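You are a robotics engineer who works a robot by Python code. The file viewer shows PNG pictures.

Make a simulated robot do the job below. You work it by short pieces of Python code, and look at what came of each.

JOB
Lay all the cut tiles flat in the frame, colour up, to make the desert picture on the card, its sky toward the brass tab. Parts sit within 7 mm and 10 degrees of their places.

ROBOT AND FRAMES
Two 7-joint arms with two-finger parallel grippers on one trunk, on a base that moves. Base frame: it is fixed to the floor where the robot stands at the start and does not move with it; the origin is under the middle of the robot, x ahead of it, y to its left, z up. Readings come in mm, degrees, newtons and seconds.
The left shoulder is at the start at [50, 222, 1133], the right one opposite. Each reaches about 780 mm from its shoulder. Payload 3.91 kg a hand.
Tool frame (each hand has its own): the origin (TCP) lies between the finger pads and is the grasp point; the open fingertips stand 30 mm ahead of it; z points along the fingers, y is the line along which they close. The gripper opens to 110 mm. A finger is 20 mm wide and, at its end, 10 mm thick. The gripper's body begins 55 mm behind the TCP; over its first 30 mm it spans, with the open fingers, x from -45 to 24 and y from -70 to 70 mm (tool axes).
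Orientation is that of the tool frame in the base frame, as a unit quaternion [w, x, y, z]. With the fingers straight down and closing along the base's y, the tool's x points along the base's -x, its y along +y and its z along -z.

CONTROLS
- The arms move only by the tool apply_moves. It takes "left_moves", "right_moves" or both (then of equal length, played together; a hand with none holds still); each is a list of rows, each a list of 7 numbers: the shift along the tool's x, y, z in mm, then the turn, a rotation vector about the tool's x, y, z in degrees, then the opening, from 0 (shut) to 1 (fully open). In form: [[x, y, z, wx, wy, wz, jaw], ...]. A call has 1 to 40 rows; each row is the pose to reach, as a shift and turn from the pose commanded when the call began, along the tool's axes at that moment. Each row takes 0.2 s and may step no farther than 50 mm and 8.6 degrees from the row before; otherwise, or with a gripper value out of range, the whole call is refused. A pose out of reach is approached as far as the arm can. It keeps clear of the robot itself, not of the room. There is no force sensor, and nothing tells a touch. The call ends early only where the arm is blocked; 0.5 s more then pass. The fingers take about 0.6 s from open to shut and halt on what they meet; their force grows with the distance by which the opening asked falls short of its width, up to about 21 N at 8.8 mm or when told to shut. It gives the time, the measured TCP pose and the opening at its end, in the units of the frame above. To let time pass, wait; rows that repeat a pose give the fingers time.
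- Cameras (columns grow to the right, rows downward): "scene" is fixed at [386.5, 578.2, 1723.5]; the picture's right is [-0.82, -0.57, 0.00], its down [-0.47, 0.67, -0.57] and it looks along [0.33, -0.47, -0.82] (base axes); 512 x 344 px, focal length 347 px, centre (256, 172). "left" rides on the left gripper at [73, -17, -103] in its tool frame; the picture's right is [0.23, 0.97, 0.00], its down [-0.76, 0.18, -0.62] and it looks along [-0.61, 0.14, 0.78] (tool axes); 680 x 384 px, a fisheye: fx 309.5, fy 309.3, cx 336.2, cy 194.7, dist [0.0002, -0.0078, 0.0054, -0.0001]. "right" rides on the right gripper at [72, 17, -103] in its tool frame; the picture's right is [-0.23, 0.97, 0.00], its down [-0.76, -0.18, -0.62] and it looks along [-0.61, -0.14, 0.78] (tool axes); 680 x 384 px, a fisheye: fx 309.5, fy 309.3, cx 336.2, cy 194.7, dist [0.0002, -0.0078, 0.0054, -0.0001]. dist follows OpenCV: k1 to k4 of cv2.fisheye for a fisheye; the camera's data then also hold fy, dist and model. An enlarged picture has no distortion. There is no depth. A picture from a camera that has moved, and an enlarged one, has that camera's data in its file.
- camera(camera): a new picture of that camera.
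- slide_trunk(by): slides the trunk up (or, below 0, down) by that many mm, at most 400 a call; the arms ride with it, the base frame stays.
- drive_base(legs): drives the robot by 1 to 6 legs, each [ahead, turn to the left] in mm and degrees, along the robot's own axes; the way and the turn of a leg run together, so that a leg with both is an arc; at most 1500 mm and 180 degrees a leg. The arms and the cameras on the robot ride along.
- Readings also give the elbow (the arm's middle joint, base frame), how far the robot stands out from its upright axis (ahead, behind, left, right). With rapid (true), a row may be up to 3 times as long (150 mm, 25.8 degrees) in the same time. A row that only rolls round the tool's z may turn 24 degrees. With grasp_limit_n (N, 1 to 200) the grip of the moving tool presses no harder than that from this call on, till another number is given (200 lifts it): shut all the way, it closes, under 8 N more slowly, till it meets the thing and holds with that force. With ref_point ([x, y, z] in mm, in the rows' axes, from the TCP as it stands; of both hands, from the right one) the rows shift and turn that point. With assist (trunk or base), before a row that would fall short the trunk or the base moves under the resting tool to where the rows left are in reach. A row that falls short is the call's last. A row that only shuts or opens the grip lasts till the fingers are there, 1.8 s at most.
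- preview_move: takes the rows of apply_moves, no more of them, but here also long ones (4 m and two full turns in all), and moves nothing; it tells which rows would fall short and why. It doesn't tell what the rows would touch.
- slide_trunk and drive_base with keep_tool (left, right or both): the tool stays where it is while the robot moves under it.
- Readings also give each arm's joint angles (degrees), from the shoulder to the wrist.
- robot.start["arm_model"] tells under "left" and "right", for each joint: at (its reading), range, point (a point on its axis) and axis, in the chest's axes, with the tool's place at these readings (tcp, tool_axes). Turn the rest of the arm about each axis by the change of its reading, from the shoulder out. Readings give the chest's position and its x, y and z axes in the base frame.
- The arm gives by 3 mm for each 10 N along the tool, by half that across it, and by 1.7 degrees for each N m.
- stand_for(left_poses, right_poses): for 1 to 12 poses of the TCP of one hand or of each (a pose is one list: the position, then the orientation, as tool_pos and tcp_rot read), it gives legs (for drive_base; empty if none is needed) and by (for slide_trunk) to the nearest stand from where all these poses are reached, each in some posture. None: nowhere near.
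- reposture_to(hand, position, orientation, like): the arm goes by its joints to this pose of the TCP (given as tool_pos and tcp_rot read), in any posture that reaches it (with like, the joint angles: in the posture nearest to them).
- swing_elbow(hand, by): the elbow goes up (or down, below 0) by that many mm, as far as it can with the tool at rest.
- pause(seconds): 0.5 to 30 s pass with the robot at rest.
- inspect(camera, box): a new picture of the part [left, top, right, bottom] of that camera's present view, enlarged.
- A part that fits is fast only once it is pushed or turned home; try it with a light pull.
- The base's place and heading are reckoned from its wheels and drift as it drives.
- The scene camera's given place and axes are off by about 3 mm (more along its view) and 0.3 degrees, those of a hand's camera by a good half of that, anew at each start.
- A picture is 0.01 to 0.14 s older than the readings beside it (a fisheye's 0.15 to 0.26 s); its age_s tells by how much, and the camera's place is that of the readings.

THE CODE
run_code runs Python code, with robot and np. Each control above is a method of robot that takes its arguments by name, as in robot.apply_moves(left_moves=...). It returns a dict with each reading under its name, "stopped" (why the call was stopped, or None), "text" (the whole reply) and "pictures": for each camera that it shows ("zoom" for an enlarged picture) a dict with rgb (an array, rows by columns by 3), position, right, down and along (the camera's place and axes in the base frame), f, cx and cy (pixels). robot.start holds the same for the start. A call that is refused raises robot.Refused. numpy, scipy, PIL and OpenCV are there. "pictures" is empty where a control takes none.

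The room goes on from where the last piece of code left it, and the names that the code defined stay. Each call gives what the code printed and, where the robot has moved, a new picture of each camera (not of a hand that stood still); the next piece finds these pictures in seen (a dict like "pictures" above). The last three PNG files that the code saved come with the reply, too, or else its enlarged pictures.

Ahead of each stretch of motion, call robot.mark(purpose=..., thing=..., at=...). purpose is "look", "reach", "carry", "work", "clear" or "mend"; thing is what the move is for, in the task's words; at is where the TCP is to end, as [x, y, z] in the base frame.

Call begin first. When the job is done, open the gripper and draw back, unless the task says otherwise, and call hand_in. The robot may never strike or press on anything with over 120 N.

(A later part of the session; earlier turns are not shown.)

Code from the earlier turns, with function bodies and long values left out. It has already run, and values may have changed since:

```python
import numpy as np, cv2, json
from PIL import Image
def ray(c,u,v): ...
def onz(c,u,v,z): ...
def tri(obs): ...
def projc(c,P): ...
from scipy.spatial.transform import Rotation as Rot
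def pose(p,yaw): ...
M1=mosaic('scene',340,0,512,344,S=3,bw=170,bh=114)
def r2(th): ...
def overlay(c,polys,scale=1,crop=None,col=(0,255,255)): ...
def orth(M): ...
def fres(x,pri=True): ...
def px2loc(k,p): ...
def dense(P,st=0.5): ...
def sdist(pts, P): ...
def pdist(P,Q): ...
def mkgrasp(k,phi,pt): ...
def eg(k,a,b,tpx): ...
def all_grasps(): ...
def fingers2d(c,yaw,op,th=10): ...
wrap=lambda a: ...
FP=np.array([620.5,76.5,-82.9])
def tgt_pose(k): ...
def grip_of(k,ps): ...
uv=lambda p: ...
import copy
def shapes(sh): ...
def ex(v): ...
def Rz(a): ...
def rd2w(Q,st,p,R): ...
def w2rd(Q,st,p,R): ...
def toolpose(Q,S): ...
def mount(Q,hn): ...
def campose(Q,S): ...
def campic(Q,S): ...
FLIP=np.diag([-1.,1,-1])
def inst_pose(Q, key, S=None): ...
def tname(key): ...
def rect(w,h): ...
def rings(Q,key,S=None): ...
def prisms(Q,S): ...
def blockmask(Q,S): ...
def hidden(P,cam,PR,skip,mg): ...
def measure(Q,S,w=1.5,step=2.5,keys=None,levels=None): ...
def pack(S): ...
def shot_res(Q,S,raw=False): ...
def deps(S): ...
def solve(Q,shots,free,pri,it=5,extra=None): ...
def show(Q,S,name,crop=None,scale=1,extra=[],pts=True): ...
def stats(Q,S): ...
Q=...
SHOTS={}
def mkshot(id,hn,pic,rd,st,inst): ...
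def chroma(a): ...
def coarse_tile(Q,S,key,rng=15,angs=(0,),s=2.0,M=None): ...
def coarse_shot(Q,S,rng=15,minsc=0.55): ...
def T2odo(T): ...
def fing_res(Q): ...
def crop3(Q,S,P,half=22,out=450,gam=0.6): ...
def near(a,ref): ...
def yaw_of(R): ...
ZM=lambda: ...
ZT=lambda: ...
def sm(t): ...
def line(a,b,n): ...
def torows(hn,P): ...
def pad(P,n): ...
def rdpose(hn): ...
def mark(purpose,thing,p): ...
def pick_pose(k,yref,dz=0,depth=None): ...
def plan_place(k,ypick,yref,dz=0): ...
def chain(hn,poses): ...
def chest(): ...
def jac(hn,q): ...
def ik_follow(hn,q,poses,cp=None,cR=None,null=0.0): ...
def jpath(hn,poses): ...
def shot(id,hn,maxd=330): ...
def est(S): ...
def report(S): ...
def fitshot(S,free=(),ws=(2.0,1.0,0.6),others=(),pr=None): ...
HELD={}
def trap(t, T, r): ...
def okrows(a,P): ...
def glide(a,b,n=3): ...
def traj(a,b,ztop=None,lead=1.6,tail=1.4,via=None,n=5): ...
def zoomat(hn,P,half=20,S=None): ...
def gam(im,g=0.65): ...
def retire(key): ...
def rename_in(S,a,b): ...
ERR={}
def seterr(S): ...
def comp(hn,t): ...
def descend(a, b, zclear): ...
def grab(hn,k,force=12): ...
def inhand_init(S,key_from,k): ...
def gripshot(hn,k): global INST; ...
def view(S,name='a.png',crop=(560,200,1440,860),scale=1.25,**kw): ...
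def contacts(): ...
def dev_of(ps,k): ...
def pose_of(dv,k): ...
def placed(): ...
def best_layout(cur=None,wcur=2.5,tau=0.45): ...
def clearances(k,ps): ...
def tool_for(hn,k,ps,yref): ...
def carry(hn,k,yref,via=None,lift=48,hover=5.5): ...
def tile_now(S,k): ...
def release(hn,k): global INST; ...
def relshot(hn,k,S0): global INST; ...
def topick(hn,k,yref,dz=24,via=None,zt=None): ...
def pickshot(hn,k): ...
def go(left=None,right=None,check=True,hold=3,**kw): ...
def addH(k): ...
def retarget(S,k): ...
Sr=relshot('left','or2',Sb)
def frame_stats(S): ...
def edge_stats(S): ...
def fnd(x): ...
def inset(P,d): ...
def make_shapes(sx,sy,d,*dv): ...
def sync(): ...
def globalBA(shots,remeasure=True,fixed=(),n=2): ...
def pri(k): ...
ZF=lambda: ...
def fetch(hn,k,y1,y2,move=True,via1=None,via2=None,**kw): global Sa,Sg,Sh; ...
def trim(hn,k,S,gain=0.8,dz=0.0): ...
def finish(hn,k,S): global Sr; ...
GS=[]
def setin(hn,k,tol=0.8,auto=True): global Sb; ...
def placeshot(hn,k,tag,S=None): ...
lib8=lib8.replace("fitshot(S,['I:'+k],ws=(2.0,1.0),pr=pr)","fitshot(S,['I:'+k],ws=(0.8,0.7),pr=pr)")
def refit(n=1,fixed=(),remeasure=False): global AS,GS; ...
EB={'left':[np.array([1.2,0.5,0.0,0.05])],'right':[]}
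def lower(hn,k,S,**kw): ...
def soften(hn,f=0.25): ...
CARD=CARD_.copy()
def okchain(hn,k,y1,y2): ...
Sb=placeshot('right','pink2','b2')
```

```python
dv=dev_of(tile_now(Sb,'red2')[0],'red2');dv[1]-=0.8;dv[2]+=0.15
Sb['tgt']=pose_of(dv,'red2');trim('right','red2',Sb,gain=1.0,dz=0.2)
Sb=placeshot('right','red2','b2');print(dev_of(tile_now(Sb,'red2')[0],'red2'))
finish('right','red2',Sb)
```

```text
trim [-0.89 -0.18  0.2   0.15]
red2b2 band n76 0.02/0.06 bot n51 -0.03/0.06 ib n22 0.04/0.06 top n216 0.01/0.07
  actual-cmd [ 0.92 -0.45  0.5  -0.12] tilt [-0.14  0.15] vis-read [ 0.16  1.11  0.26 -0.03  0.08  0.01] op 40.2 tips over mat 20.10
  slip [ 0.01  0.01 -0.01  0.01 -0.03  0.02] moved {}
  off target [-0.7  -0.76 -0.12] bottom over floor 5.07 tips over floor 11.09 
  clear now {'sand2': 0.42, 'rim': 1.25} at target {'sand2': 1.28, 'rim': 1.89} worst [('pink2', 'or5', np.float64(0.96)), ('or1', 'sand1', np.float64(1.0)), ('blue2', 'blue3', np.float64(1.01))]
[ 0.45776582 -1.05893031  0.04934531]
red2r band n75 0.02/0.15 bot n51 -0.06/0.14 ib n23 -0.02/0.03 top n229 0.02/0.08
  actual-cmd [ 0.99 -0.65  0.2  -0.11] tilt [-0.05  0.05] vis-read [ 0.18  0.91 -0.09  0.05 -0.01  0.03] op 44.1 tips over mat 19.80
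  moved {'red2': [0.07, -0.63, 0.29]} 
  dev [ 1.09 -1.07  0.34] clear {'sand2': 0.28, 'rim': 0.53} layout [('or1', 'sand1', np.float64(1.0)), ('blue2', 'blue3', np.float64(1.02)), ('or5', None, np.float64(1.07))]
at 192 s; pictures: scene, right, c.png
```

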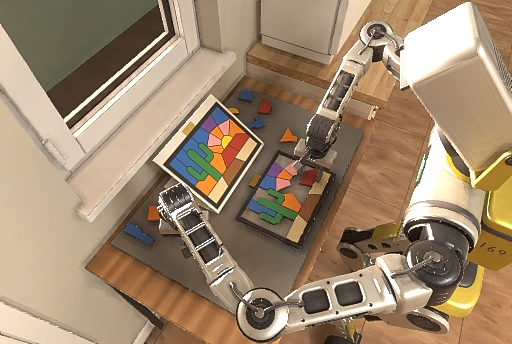

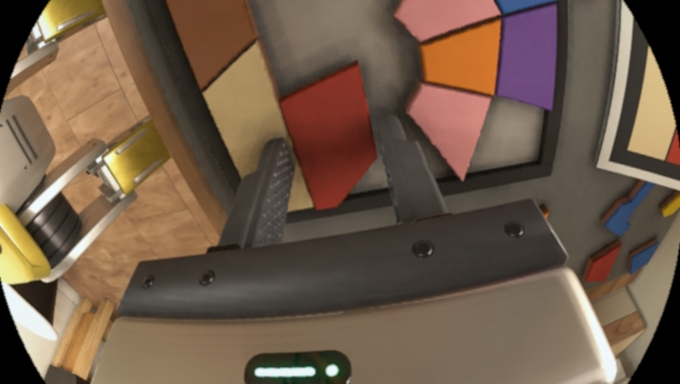

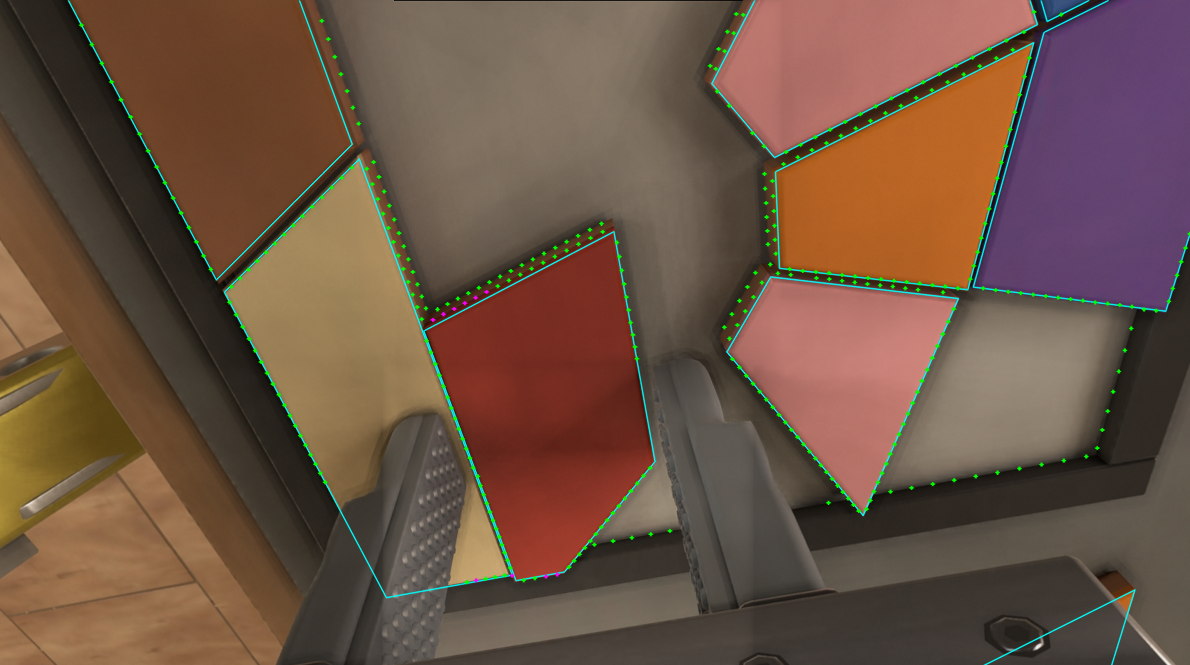

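```python
def flatcheck(S,k,ws=(1.0,0.6,0.5)):
    Q2=copy.deepcopy(Q);S2=dict(S);key='H:%s:f'%k
    p,R=toolpose(Q2,S);q,Rq=inst_pose(Q2,'I:'+k);M=FLIP@R.T@Rq;yaw=np.degrees(np.arctan2(M[1,0],M[0,0]));tl=Rot.from_matrix(M@Rz(-yaw)).as_rotvec(degrees=True)
    Q2[key]=np.r_[R.T@(q-p),yaw,tl[:2]];H0=Q2[key].copy();S2['inst']=[key if x=='I:'+k else x for x in S['inst']];S2['obs']=[]
    for w in ws:
        S2['rob']=0.2;measure(Q2,S2,w,keys=[key]);sd=solve(Q2,[S2],[key],lambda x:(H0,[3,3,4,3,5,5]),it=4)
    top=rings(Q2,key,S2)['top'];hz=top[:,2]-ZF()-Q['thk'][0]
    print(k,'corner heights',hz.round(1),'sd',sd[key].round(2),'rms %.2f'%np.sqrt(np.mean(shot_res(Q2,S2,True)**2)));return Q2,S2
Q2,S2=flatcheck(Sr,'red2');flatcheck(Sr,'pink2');flatcheck(Sr,'or4');flatcheck(Sr,'sand2');edge_stats(Sr)
rt=rings(Q,'I:red2');ims=[]
for j in(3,4,0):
    z=zoomat('right',rt['top'][j],27,Sr);im=gam(z['rgb'])
    for u in projc(z,dense(rt['top'],3.0)):
        if 0<u[0]<680 and 0<u[1]<680: cv2.circle(im,(int(u[0]),int(u[1])),2,(0,255,255),-1)
    ims.append(im)
Image.fromarray(np.concatenate(ims,1)).save('a.png')
```

```text
red2 corner heights [0.8 1.  1.3 1.3 0.9] sd [0.14 0.07 0.31 0.11 0.59 0.33] rms 0.06
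pink2 corner heights [2.4 3.4 5.9 5.2] sd [0.29 0.15 0.58 0.21 0.67 0.52] rms 0.18
or4 corner heights [-0.1 -0.9 -1.4 -1.2] sd [0.18 0.14 0.5  0.32 0.96 0.72] rms 0.07
sand2 corner heights [-0.4 -0.8 -0.5 -0.2] sd [0.13 0.25 0.48 0.24 0.82 0.58] rms 0.02
red2r fr/ib1:-0.09..-0.02(16) fr/ib2:-0.01..-0.01(7) I:sand2/band0:-0.03..-0.01(12) I:sand2/bot0:-0.09..-0.09(12) I:sand2/top1:-0.39..-0.38(5) I:sand2/top2:0.01..0.04(18) I:sand2/top3:-0.16..-0.15(14) I:pink1/top1:0.03..0.05(16) I:pink1/band2:-0.01..0.02(4) I:pink1/band3:0.04..0.08(4) I:pink1/bot3:-0.08..-0.04(4) I:purple/top0:-0.01..-0.00(17) I:purple/top1:-0.07..0.02(15) I:or4/top0:-0.02..-0.05(15) I:or4/top1:-0.13..-0.07(14) I:or4/band2:0.02..0.03(6) I:or4/bot2:0.05..0.07(6) I:or4/band3:-0.19..-0.25(16) I:brown/bot0:-0.11..-0.07(7) I:brown/top2:-0.03..-0.01(16) I:pink2/top0:-0.00..0.10(20) I:pink2/top1:0.12..0.05(22) I:pink2/band2:0.01..0.04(5) I:pink2/bot2:-0.07..-0.06(5) I:pink2/band3:0.11..0.09(12) I:red2/top0:0.19..0.10(10) I:red2/top1:0.03..0.13(15) I:red2/top2:0.41..0.36(4) I:red2/top3:0.20..0.17(26) I:red2/band4:0.42..0.31(16) I:red2/bot4:0.33..0.20(16)
at 192 s; pictures: none, as the robot has not moved
```

```python
ST=robot.pause(seconds=0.5)
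GS=[s for s in GS if s is not Sr]
S=shot('red2r2','right');Q['I:red2']=tile_now(Sb,'red2')[0];I0={x:Q[x].copy() for x in S['inst'] if x[0]=='I'}
pr=lambda x:(I0[x],[2,2,3] if x=='I:red2' else [.2,.2,.3]) if x in I0 else pri(x)
fitshot(S,['I:red2'],ws=(1.0,0.7),pr=pr);fitshot(S,list(I0),ws=(0.6,0.5),pr=pr);report(S);edge_stats(S);Sr=S;GS.append(S)
print(dev_of(Q['I:red2'],'red2'),clearances('red2',Q['I:red2']))
for k in('red2','pink2','or4'):flatcheck(S,k,ws=(0.6,0.5))
rt=rings(Q,'I:red2');ims=[]
for j in(3,0):
    z=zoomat('right',rt['top'][j],27,Sr);im=gam(z['rgb'])
    for u in projc(z,dense(rt['top'],3.0)):
        if 0<u[0]<680 and 0<u[1]<680: cv2.circle(im,(int(u[0]),int(u[1])),2,(0,255,255),-1)
    ims.append(im)
Image.fromarray(np.concatenate(ims,1)).save('a.png')
```

```text
red2r2 band n77 0.02/0.12 bot n51 -0.04/0.10 ib n23 0.02/0.03 top n229 0.02/0.09
  actual-cmd [ 0.97 -0.63  0.29 -0.11] tilt [-0.11  0.1 ] vis-read [ 0.21  0.93  0.05 -0.    0.03  0.02] op 44.1 tips over mat 19.89
red2r2 fr/ib1:-0.01..0.03(16) fr/ib2:0.01..-0.02(7) I:sand2/band0:-0.01..-0.01(12) I:sand2/bot0:-0.07..-0.09(12) I:sand2/top1:-0.31..-0.30(5) I:sand2/top2:0.05..0.05(18) I:sand2/top3:-0.14..-0.15(14) I:pink1/top1:0.03..0.03(16) I:pink1/band2:-0.04..0.03(5) I:pink1/band3:0.02..0.09(4) I:pink1/bot3:-0.07..-0.04(4) I:purple/top0:-0.01..0.01(17) I:purple/top1:-0.06..0.01(15) I:or4/top0:-0.02..-0.04(15) I:or4/top1:-0.14..-0.07(14) I:or4/band2:0.02..0.01(6) I:or4/bot2:0.07..0.05(6) I:or4/band3:-0.19..-0.24(16) I:brown/bot0:-0.08..-0.06(7) I:brown/top2:0.00..-0.00(16) I:pink2/top0:0.02..0.12(20) I:pink2/top1:0.12..0.05(22) I:pink2/band2:0.01..0.01(5) I:pink2/bot2:-0.04..-0.05(5) I:pink2/band3:0.09..0.09(13) I:red2/top0:0.11..0.10(10) I:red2/top1:0.01..0.17(15) I:red2/top2:0.05..0.05(4) I:red2/top3:0.13..0.21(26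) I:red2/band4:0.07..0.11(16) I:red2/bot4:0.07..0.08(16)
[ 0.91643855 -1.10746389  0.03072981] {'sand2': 0.18, 'rim': 0.8}
red2 corner heights [1.  0.5 0.5 0.5 1.1] sd [0.14 0.07 0.32 0.12 0.58 0.34] rms 0.07
pink2 corner heights [0.1 0.6 0.5 0.4] sd [0.26 0.13 0.53 0.2  0.72 0.54] rms 0.04
or4 corner heights [-0.1 -0.9 -1.4 -1.2] sd [0.18 0.14 0.5  0.32 0.96 0.72] rms 0.07
at 192 s; pictures: scene, a.png
```

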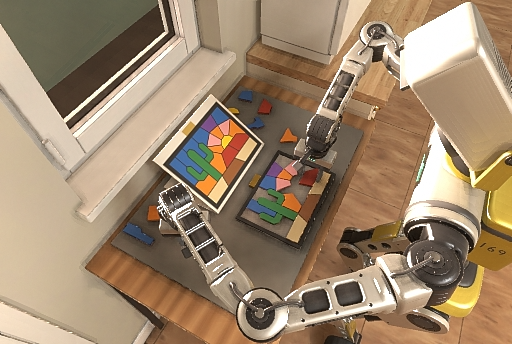

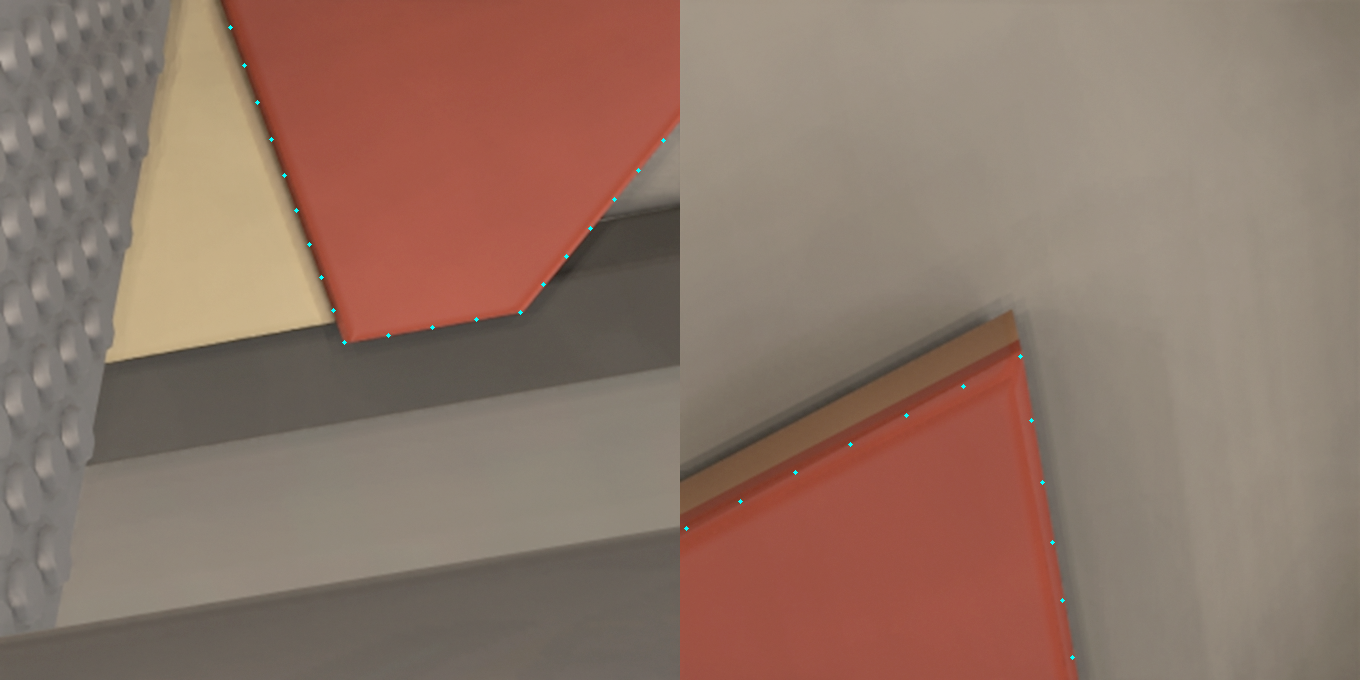

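```python
lib8=lib8.replace("go(**{hn:[c]},check=False)\ndef relshot","go(**{hn:[c,c]},check=False,hold=0)\ndef relshot");exec(lib8)
_lower=lower
def lower(hn,k,S,**kw):
    if EB[hn]:
        m=np.mean(EB[hn][-5:],0);ERR[hn]=ERR[hn]+(m-ERR[hn])*np.array([0.55,0.55,0.2,0.5])
    _lower(hn,k,S,**kw)
refit();seterr(Sr)
if okchain('right','or5',-80,-173): fetch('right','or5',-80,-173)
```

```text
{'shape': [259.71, 179.83, 0.66, 0.13, -0.04, 0.21], 'thk': [8.7, 2.51], 'zm': [813.18], 'frd': [261.5, 181.52, 12.0, 7.99, 13.35], 'fr': [607.36, 82.47, -82.82], 'mt:left': [-1.28, 0.1, -0.44, -0.07, -0.11, 0.15], 'mt:right': [1.11, 1.55, -1.79, 0.04, -0.03, -0.11], 'fing': [0.66, -0.03]}
zi [1.04] {'sand2': [-1.02, -0.09, 0.28], 'or2': [-0.12, 0.46, -0.11], 'blue2': [0.14, -0.64, 0.1], 'armL': [-0.27, -0.49, -0.41], 'blue4': [-0.25, 0.55, 0.15], 'trunk': [-0.37, -0.66, -0.15], 'pink1': [-0.25, 0.46, 0.46], 'purple': [-0.04, 0.17, 0.01], 'or4': [0.77, 0.33, 0.32], 'sand1': [-1.17, -0.11, 0.23], 'brown': [-1.81, -0.53, -0.01], 'armR': [-0.6, 0.14, -0.18], 'pink2': [0.85, -0.75, 0.24], 'red2': [0.86, -1.17, -0.02]} 11s
[('blue2g', 0.87), ('pink2g', 0.9)]
every row is in reach
or5a band n58 -0.01/0.05 bot n63 0.05/0.09 it n11 -0.02/0.02 top n92 0.03/0.06
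  actual-cmd [ 0.78 -0.89 -1.01 -0.11] tilt [-0.12  0.04] vis-read [-0.46 -0.42 -0.39 -0.06  0.01  0.02] op 60.5 tips over mat 28.62
  tile refit [ 0.06 -0.03 -0.08] {'fr': (11, 1.0), 'M:or5': (96, 1.0), 'M:red1': (37, 0.84), 'M:blue3': (80, 1.0)}
  colour check 0.89 [-0.1  0.5]
  finger room [(5.5, 'M:or5'), (62.3, 'M:blue3'), (96.9, 'M:red1')]
or5 opening 48.9 width 49.5 t 197.6
or5g band n37 0.01/0.02 bot n38 0.05/0.08 it n9 -0.01/0.02 top n53 0.04/0.06
  actual-cmd [ 0.41 -0.33 -0.8   0.26] tilt [ 0.01 -0.04] vis-read [ 0.57 -0.44 -0.16  0.   -0.01  0.02] op 48.9 tips over mat 5.80
  shift on closing [-0.19 -0.17  0.21]
  in hand [-4.05  7.09 27.11 89.84  0.    0.  ]
or5 dev [ 0.49 -0.89  0.1 ] layout min gap 0.97 fingers over ['pink2']
or5h band n158 -0.02/0.08 bot n122 0.03/0.15 top n313 0.02/0.05
  actual-cmd [ 0.24 -0.23 -0.02  0.16] tilt [-0.07  0.21] vis-read [-0.61  1.66 -0.38  0.   -0.04 -0.01] op 48.9 tips over mat 28.24
  slip [ 0.13  0.15 -0.11 -0.16 -0.4  -0.09] moved {'trunk': [-0.27, -0.04, -0.03], 'brown': [-0.0, -0.25, -0.0]}
  off target [-0.4  -0.14  0.05] bottom over floor 13.53 tips over floor 19.22 
  clear now {'pink2': 1.71, 'red2': 1.08, 'rim': 1.1} at target {'pink2': 1.28, 'red2': 1.31, 'rim': 1.22} worst [('blue2', 'blue3', np.float64(1.01)), ('or1', 'sand1', np.float64(1.04)), ('blue3', None, np.float64(1.09))]
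t 202.1
at 202 s; pictures: scene, right, a.png, b.png
```

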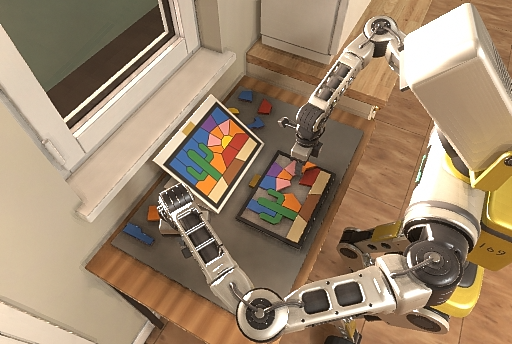

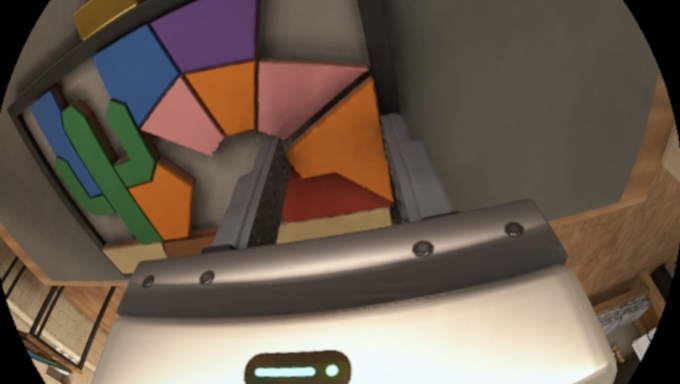

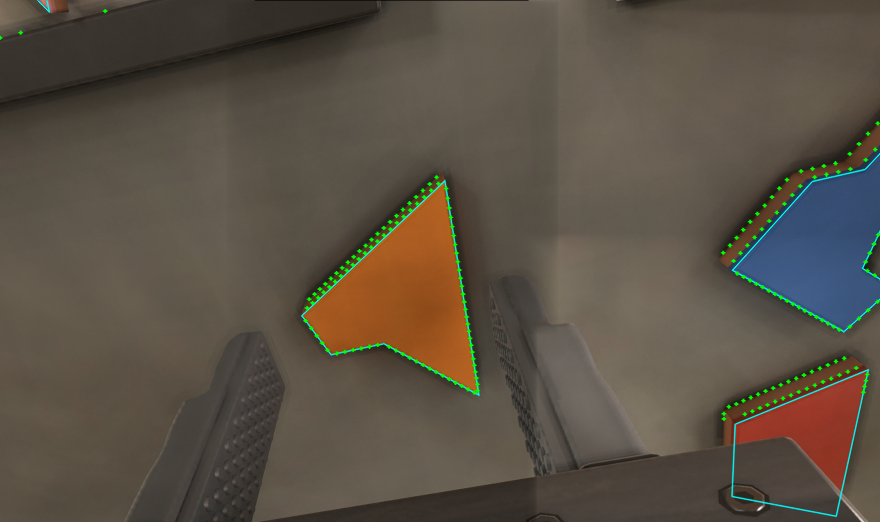

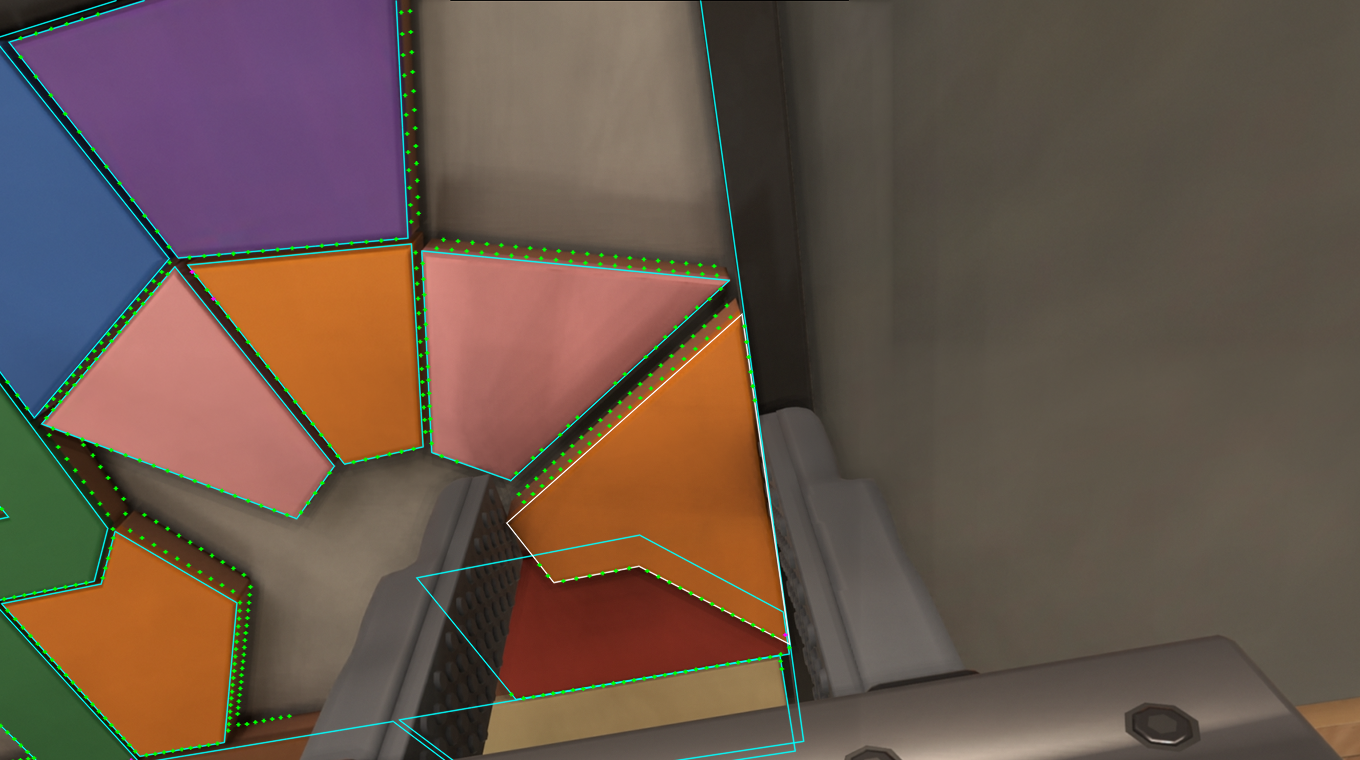

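```python
addH('or5');setin('right','or5');EB['right'].append(ERR['right'].copy())
if 'right' not in HELD: flatcheck(Sr,'or5',ws=(0.6,0.5))
```

```text
or5b band n132 -0.00/0.08 bot n94 0.00/0.25 top n252 0.01/0.04
  actual-cmd [ 1.22 -0.4  -0.05  0.2 ] tilt [-0.13  0.25] vis-read [-0.02  0.26  0.26 -0.04  0.06 -0.04] op 48.9 tips over mat 19.65
  slip [ 0.08  0.13 -0.09 -0.21 -0.34 -0.05] moved {}
  off target [ 0.6  -0.42 -0.16] bottom over floor 5.04 tips over floor 10.62 
  clear now {'pink2': 0.96, 'red2': 1.93, 'rim': 0.8} at target {'pink2': 1.25, 'red2': 1.28, 'rim': 1.18} worst [('or1', 'sand1', np.float64(0.98)), ('blue2', 'blue3', np.float64(1.01)), ('armL', 'or1', np.float64(1.07))]
  z off -0.02
or5r band n113 -0.02/0.08 bot n97 0.01/0.12 top n277 0.01/0.04
  actual-cmd [ 1.26 -0.31  0.07  0.22] tilt [-0.09  0.21] vis-read [-0.04  0.24  0.19 -0.01  0.03 -0.01] op 53.2 tips over mat 19.78
  moved {'or5': [-0.17, 0.37, 0.6]} 
  dev [ 0.56 -0.28  0.6 ] clear {'pink2': 0.82, 'red2': 1.6, 'rim': 0.79} layout [('or1', 'sand1', np.float64(0.93)), ('armL', 'or1', np.float64(1.0)), ('blue2', 'blue3', np.float64(1.0))]
or5 corner heights [-1.1 -0.2 -0.3 -0.2 -0.3] sd [0.31 0.08 0.62 0.22 1.11 1.47] rms 0.28
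at 205 s; pictures: scene, right, b.png, c.png
```

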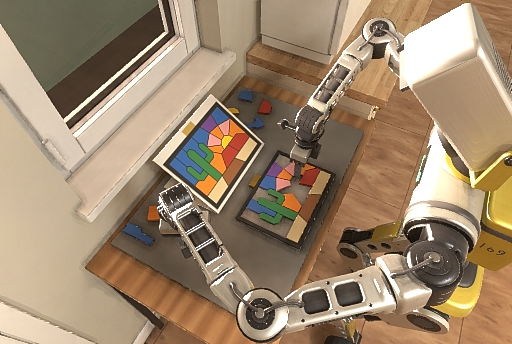

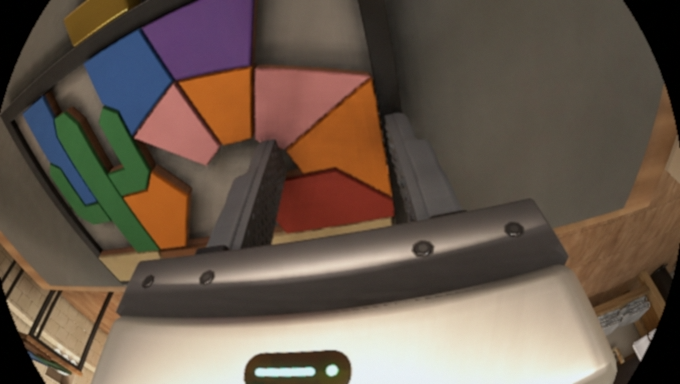

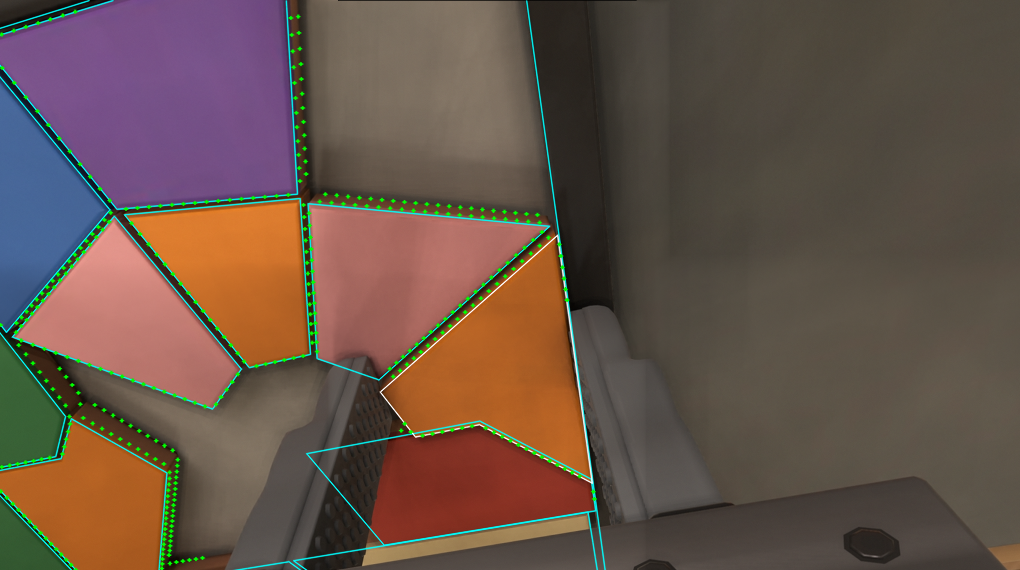

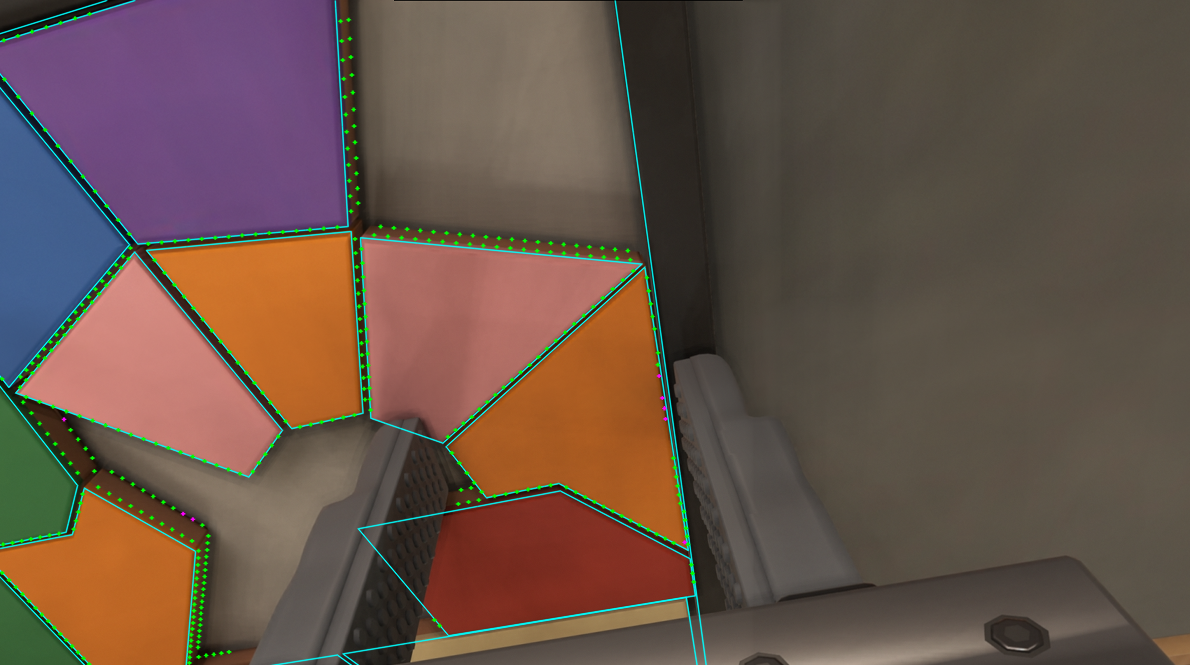

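```python
refit()
z1=robot.inspect(camera='scene',box=[50,180,150,247])['pictures']['zoom']
z2=robot.inspect(camera='scene',box=[190,30,290,97])['pictures']['zoom']
z3=robot.inspect(camera='scene',box=[265,95,355,175])['pictures']['zoom']
z4=robot.inspect(camera='scene',box=[140,170,230,250])['pictures']['zoom']
Image.fromarray(np.concatenate([np.concatenate([z1['rgb'],z2['rgb']],1),np.concatenate([z3['rgb'],z4['rgb']],1)],0)).resize((1792,1204),Image.LANCZOS).save('a.png')
st=robot.start['pictures']['right'];Image.fromarray(st['rgb'][200:384,500:680]).resize((900,920),Image.LANCZOS).save('b.png')
UV=lambda p:r2(-(FP[2]+90))@np.array(p[:2])
for k in('blue3','red1','blue5','sun','or3','or1','blue1'):
    a=pick_pose(k,0);b=plan_place(k,a[3],0);print(k,UV(a).round(),round(a[3]),UV(b).round(),round(b[3]))
print([UV(c).round() for c in CARD],UV(FP),UV(ST['robot x, y, heading']))
```

```text
{'shape': [259.82, 179.93, 0.67, 0.19, -0.1, 0.19], 'thk': [8.71, 2.51], 'zm': [813.12], 'frd': [261.48, 181.5, 12.0, 8.04, 13.37], 'fr': [607.36, 82.44, -82.82], 'mt:left': [-1.28, 0.09, -0.42, -0.07, -0.11, 0.15], 'mt:right': [1.05, 1.54, -1.74, 0.05, -0.02, -0.11], 'fing': [0.65, -0.03]}
zi [1.01] {'sand2': [-1.06, -0.03, 0.28], 'or2': [-0.12, 0.48, -0.12], 'blue2': [0.18, -0.69, 0.1], 'armL': [-0.22, -0.51, -0.4], 'blue4': [-0.27, 0.51, 0.16], 'trunk': [-0.33, -0.7, -0.13], 'pink1': [-0.26, 0.46, 0.45], 'purple': [-0.05, 0.12, -0.03], 'or4': [0.71, 0.32, 0.32], 'sand1': [-1.13, -0.06, 0.21], 'brown': [-1.56, -0.46, -0.05], 'armR': [-0.55, 0.13, -0.14], 'pink2': [0.74, -0.72, 0.25], 'red2': [1.0, -1.16, 0.01], 'or5': [0.53, -0.29, 0.61]} 15s
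[('blue2g', 0.86), ('pink2g', 0.9)]
blue3 [ 848. -185.] 61 [653.  41.] -173
red1 [ 841. -296.] -74 [580. -19.] 97
blue5 [ 932. -306.] -54 [669. -98.] 7
sun [ 942. -223.] 39 [614. -50.] 97
or3 [852. 265.] -55 [615.  -8.] 58
or1 [922. 240.] -51 [578. 107.] 7
blue1 [914. 320.] 9 [640. 126.] 7
[array([771., 154.]), array([ 771., -147.]), array([ 968., -147.]), array([969., 154.])] [612.90244095   5.85309955] [223.59908741 -10.84103822]
at 205 s; pictures: a.png, b.png
```

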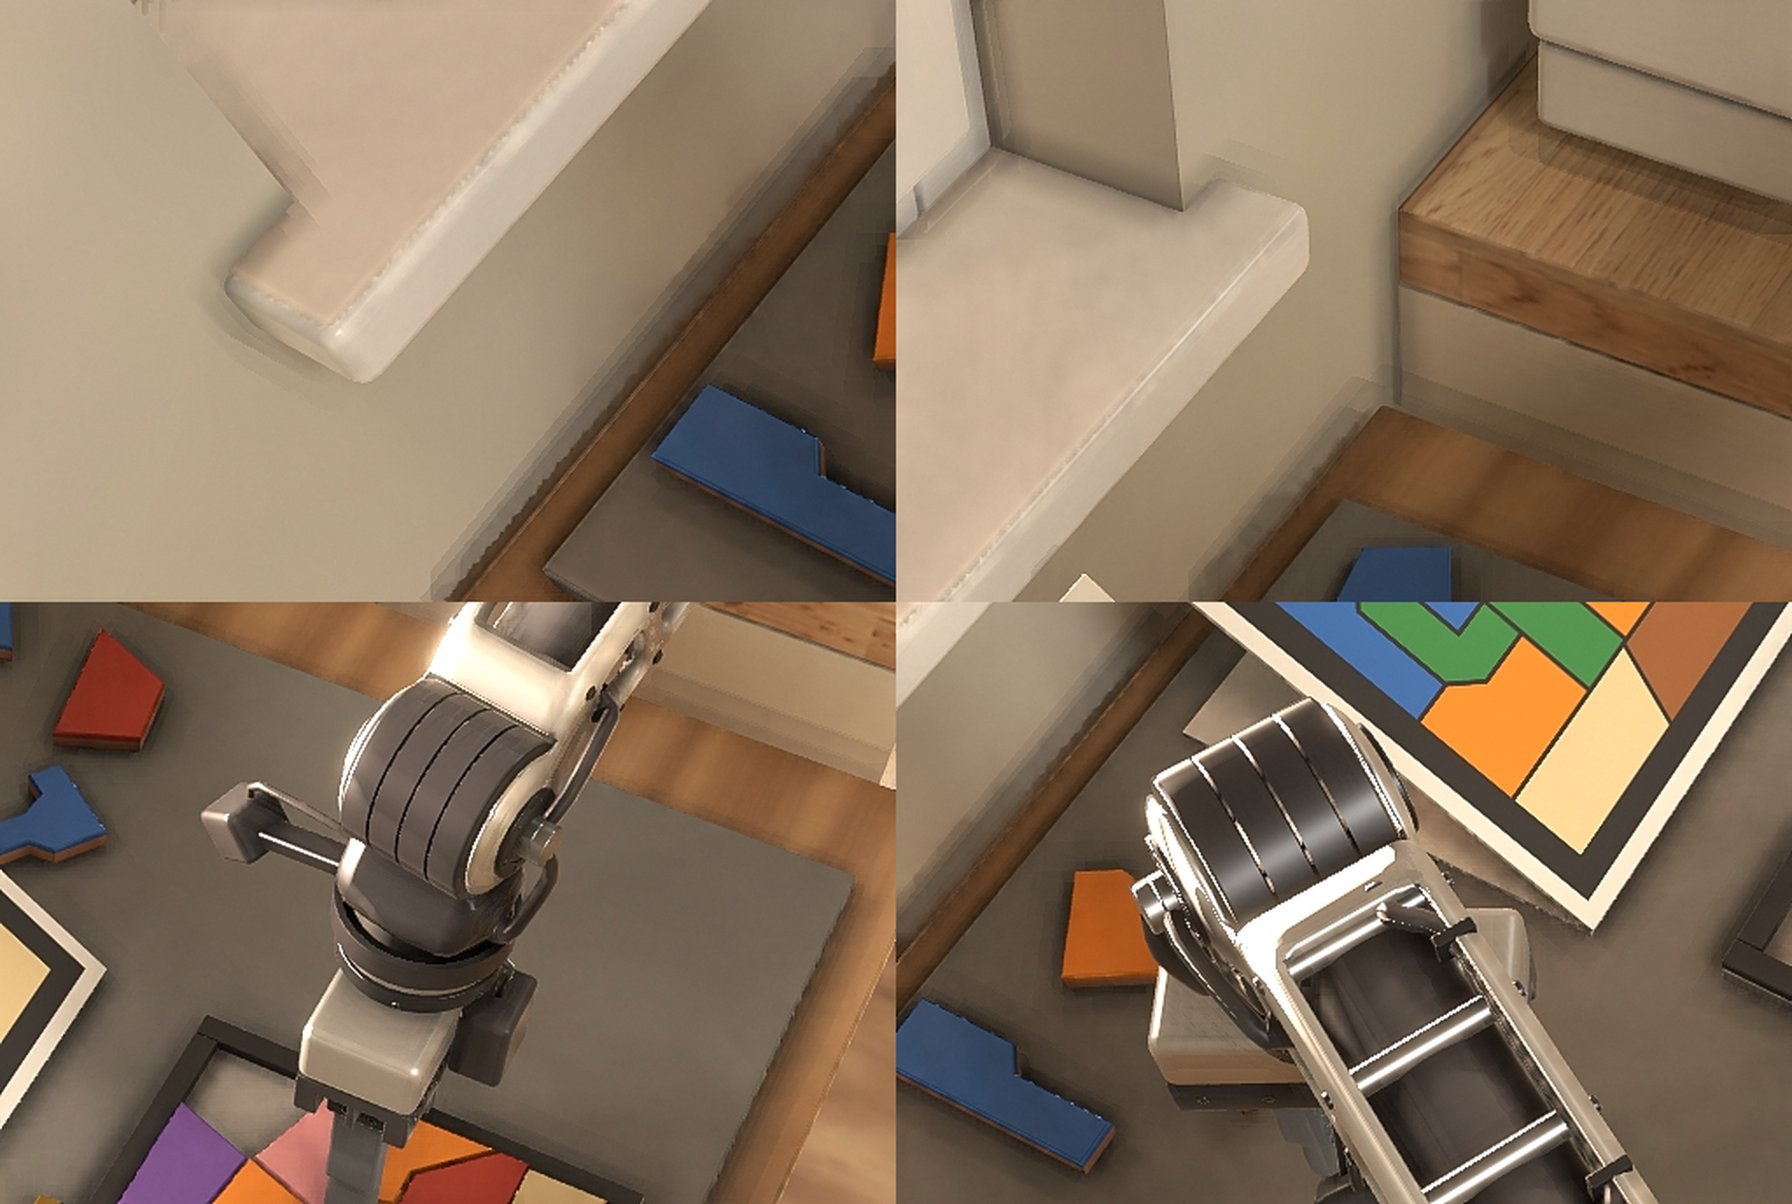

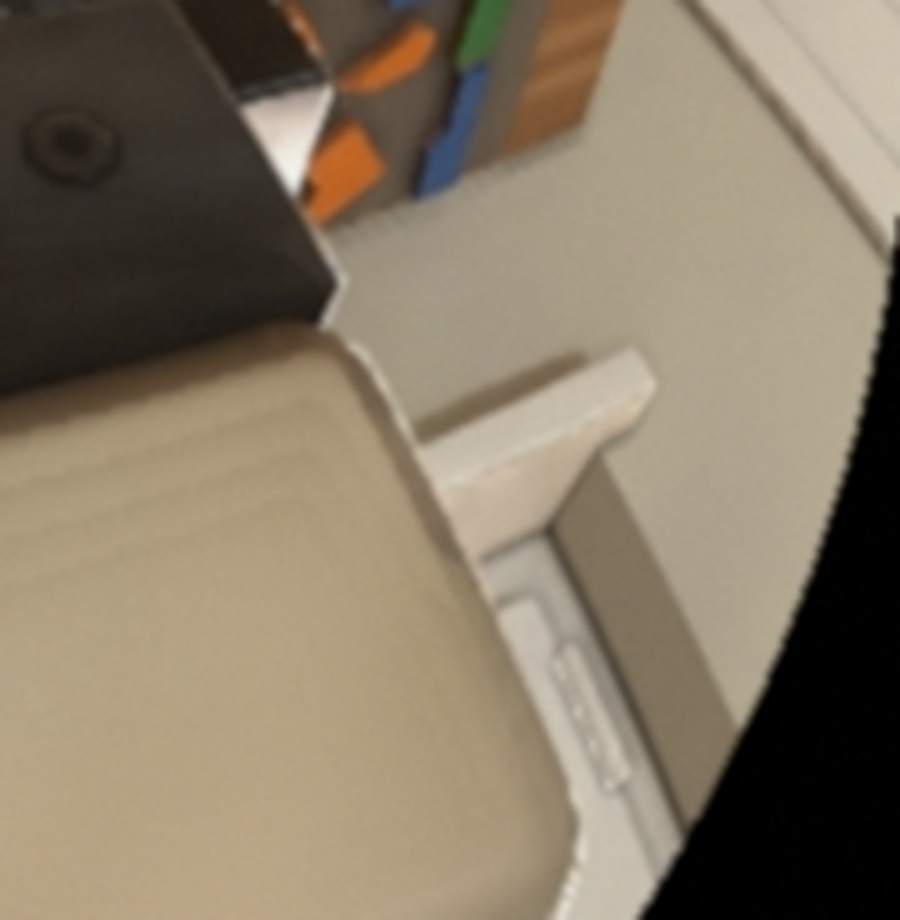

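```python
def withpose(c,S):
    c=dict(c);p,R=campose(Q,S);c.update(position=p,right=R[:,0],down=R[:,1],along=R[:,2]);return c
def fray(c,u,v):
    x=(u-c['cx'])/c['f'];y=(v-c['cy'])/c['fy'];td=np.hypot(x,y);k=c['dist'];th=td
    for _ in range(20): th=td/(1+k[0]*th**2+k[1]*th**4+k[2]*th**6+k[3]*th**8)
    d=np.sin(th)*(c['right']*x+c['down']*y)/td+np.cos(th)*c['along'];return np.array(c['position'],float),d
_ray=ray
def ray(c,u,v): return fray(c,u,v) if c.get('model')=='fisheye' else _ray(c,u,v)
SC=SHOTS['sc'];Z1,Z2,Z3,Z4=[withpose(z,SC) for z in(z1,z2,z3,z4)];RS=withpose(st,SHOTS['r0'])
U3=lambda P:np.r_[UV(P),P[2]].round()
for nm,a,b in(('top corner',(335,328),(631,277)),('bottom corner',(365,380),(627,269.6)),('reveal',(296,203),(620.4,290.5))):
    X,e=tri([(Z1,a[0]/1.75,a[1]/1.75),(RS,*b)]);print(nm,U3(X),e)
    if nm=='top corner':zs=X[2]
print('sill top',[U3(onz(Z1,u/1.75,v/1.75,zs)) for u,v in((335,328),(228,285),(296,203),(620,0))],[U3(onz(Z2,(u-896)/1.75,v/1.75,zs)) for u,v in((1303,208),(1182,210),(1222,180),(993,148),(896,625))])
print('table back',U3(onz(Z2,(1383-896)/1.75,407/1.75,809)),U3(onz(Z1,450/1.75,600/1.75,809)))
ef=np.r_[r2(FP[2]+90)@[1,0],0];o,d=ray(Z2,(1400-896)/1.75,210/1.75)
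for uw in(1005,1015,1025):print('counter corner',U3(o+d*(uw-o@ef)/(d@ef)))
```

```text
top corner [982. 377. 980.] [1.4, 1.4]
bottom corner [983. 380. 955.] [0.5, 0.5]
reveal [1018.  353.  985.] [1.2, 1.2]
sill top [array([984., 376., 980.]), array([1019.,  380.,  980.]), array([1021.,  352.,  980.]), array([987., 259., 980.])] [array([ 982., -334.,  980.]), array([1022., -311.,  980.]), array([1018., -334.,  980.]), array([1107., -309.,  980.]), array([991., -71., 980.])]
table back [1002. -425.  809.] [1007.  396.  809.]
counter corner [1005. -449.  895.]
counter corner [1015. -467.  880.]
counter corner [1025. -485.  865.]
at 205 s; pictures: none, as the robot has not moved
```

```python
zz=withpose(robot.inspect(camera='scene',box=[276,105,338,170])['pictures']['zoom'],SC)
pT,RT=toolpose(Q,Sr)
p0,R0=toolpose(Q,SHOTS['r0']);M1c=withpose(M1,SC)
def wire(c,p,R,sc,crop):
    L=[]
    def box(x,y,z,col):
        for zz_ in z:L.append((np.array([[x[0],y[0],zz_],[x[1],y[0],zz_],[x[1],y[1],zz_],[x[0],y[1],zz_]])@R.T+p,0,col))
    def cir(r,z,col):
        a=np.linspace(0,2*np.pi,17)[:-1];L.append((np.c_[r*np.cos(a),r*np.sin(a),np.full(16,z)]@R.T+p,0,col))
    box((-22,22),(-52,52),(-55,-105),(0,255,255));box((-45,-24),(-22,22),(-70,-115),(255,255,0));cir(36,-125,(0,255,0));cir(36,-145,(0,255,0))
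    L.append((np.array([[0,0,30],[0,0,-190],[0,0,-190.1]])@R.T+p,0,(255,0,0)))
    return overlay(c,L,sc,crop)
Image.fromarray(wire(zz,pT,RT,3,(60,0,470,344))).save('a.png');Image.fromarray(wire(M1c,p0,R0,3,(170,60,490,440))).save('b.png')
print(RT.T@(zz['position']-pT),R0.T@(zz['position']-p0))
```

```text
[-163.62457877 -627.99882342 -863.31292685] [   3.0699584   700.5120257  -592.07628374]
at 205 s; pictures: a.png, b.png
```

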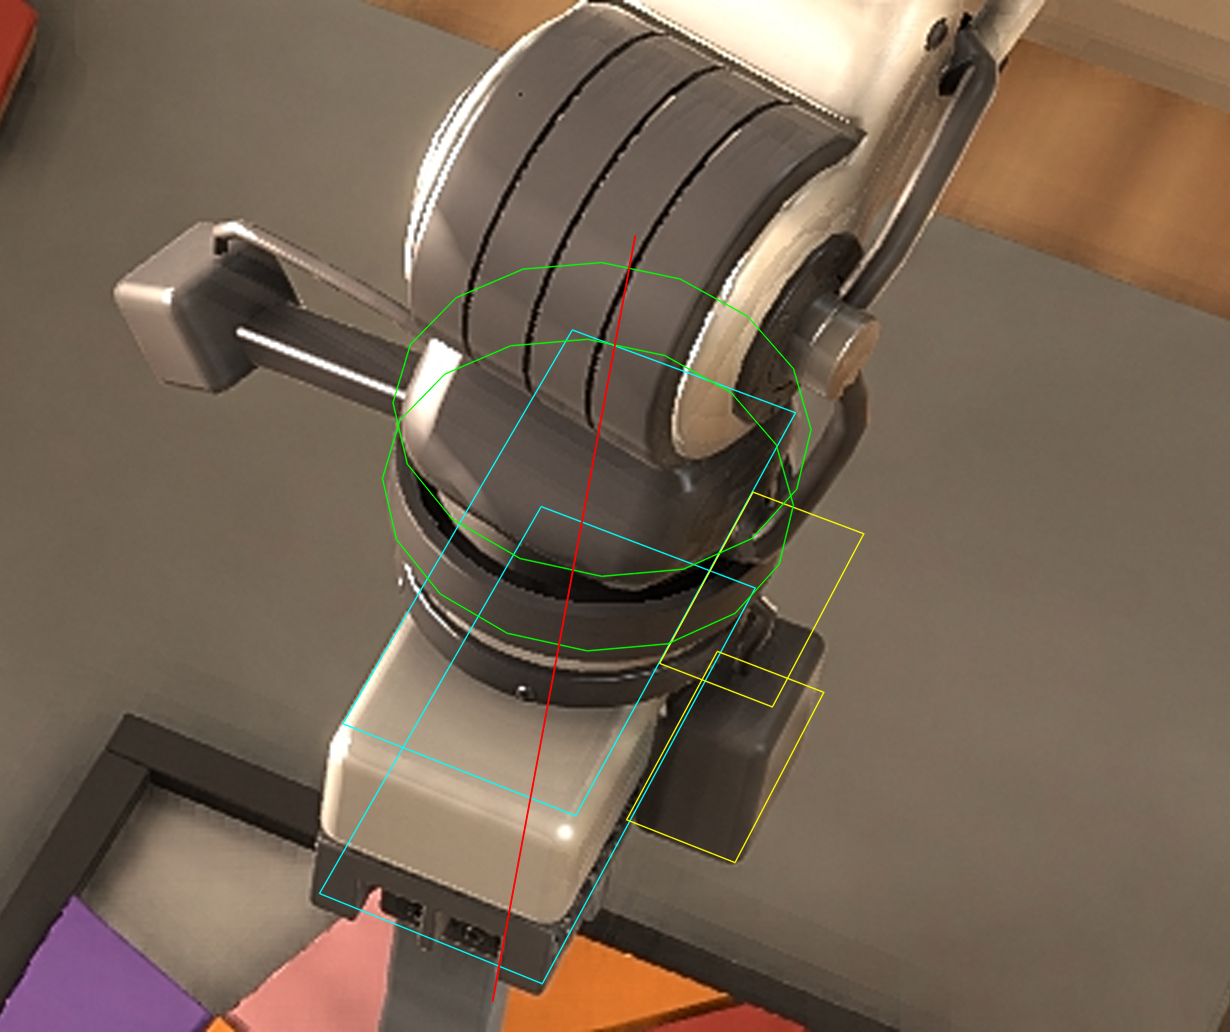

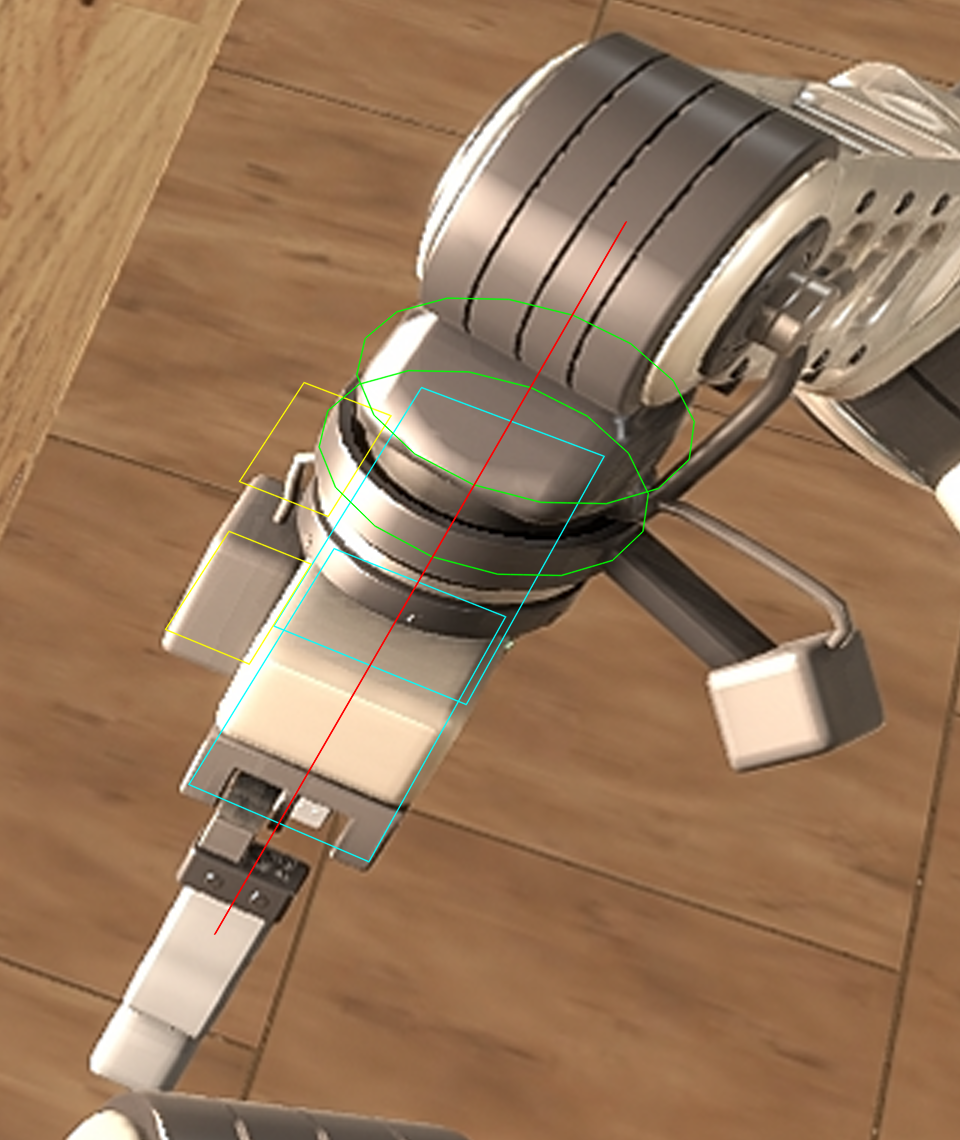

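```python
zb=withpose(robot.inspect(camera='scene',box=[300,195,512,340])['pictures']['zoom'],SC);Image.fromarray(zb['rgb']).resize((1536,1032),Image.LANCZOS).save('a.png')
H_=FP[2]+90
def W3(u,v,z): return np.r_[r2(H_)@[u,v],z]
for lp,rp in[(None,[W3(926,-310,850)]),(None,[W3(926,-310,850),W3(580,-19,870)]),([W3(907,320,850)],None),([W3(907,320,850)],[W3(926,-310,850)]),([W3(880,260,850)],[W3(880,-280,850)]),([W3(860,260,850)],[W3(860,-280,850)])]:
    kw={}
    if lp:kw['left_poses']=[pose(p,7) for p in lp]
    if rp:kw['right_poses']=[pose(p,20) for p in rp]
    print(robot.stand_for(**kw)['text'].replace('\n',' '))
S=SHOTS['r0'];c=campic(Q,S);Image.fromarray(gam(c['rgb'][330:520,1200:1480])).resize((1120,760),Image.LANCZOS).save('b.png')
S=SHOTS['l0'];c=campic(Q,S);Image.fromarray(gam(c['rgb'][300:490,770:1050])).resize((1120,760),Image.LANCZOS).save('c.png')
```

```text
legs: [[0.0, -45.0], [106.1, 0.0], [0.0, 60.0]] by: -100.0
legs: [[0.0, -45.0], [106.1, 0.0], [0.0, 60.0]] by: -100.0
legs: [[0.0, 45.0], [106.1, 0.0], [0.0, -60.0]] by: -100.0
legs: None by: None
legs: [[75.0, 0.0]] by: -100.0
legs: [[75.0, 0.0]] by: -100.0
at 205 s; pictures: scene, a.png, b.png, c.png
```

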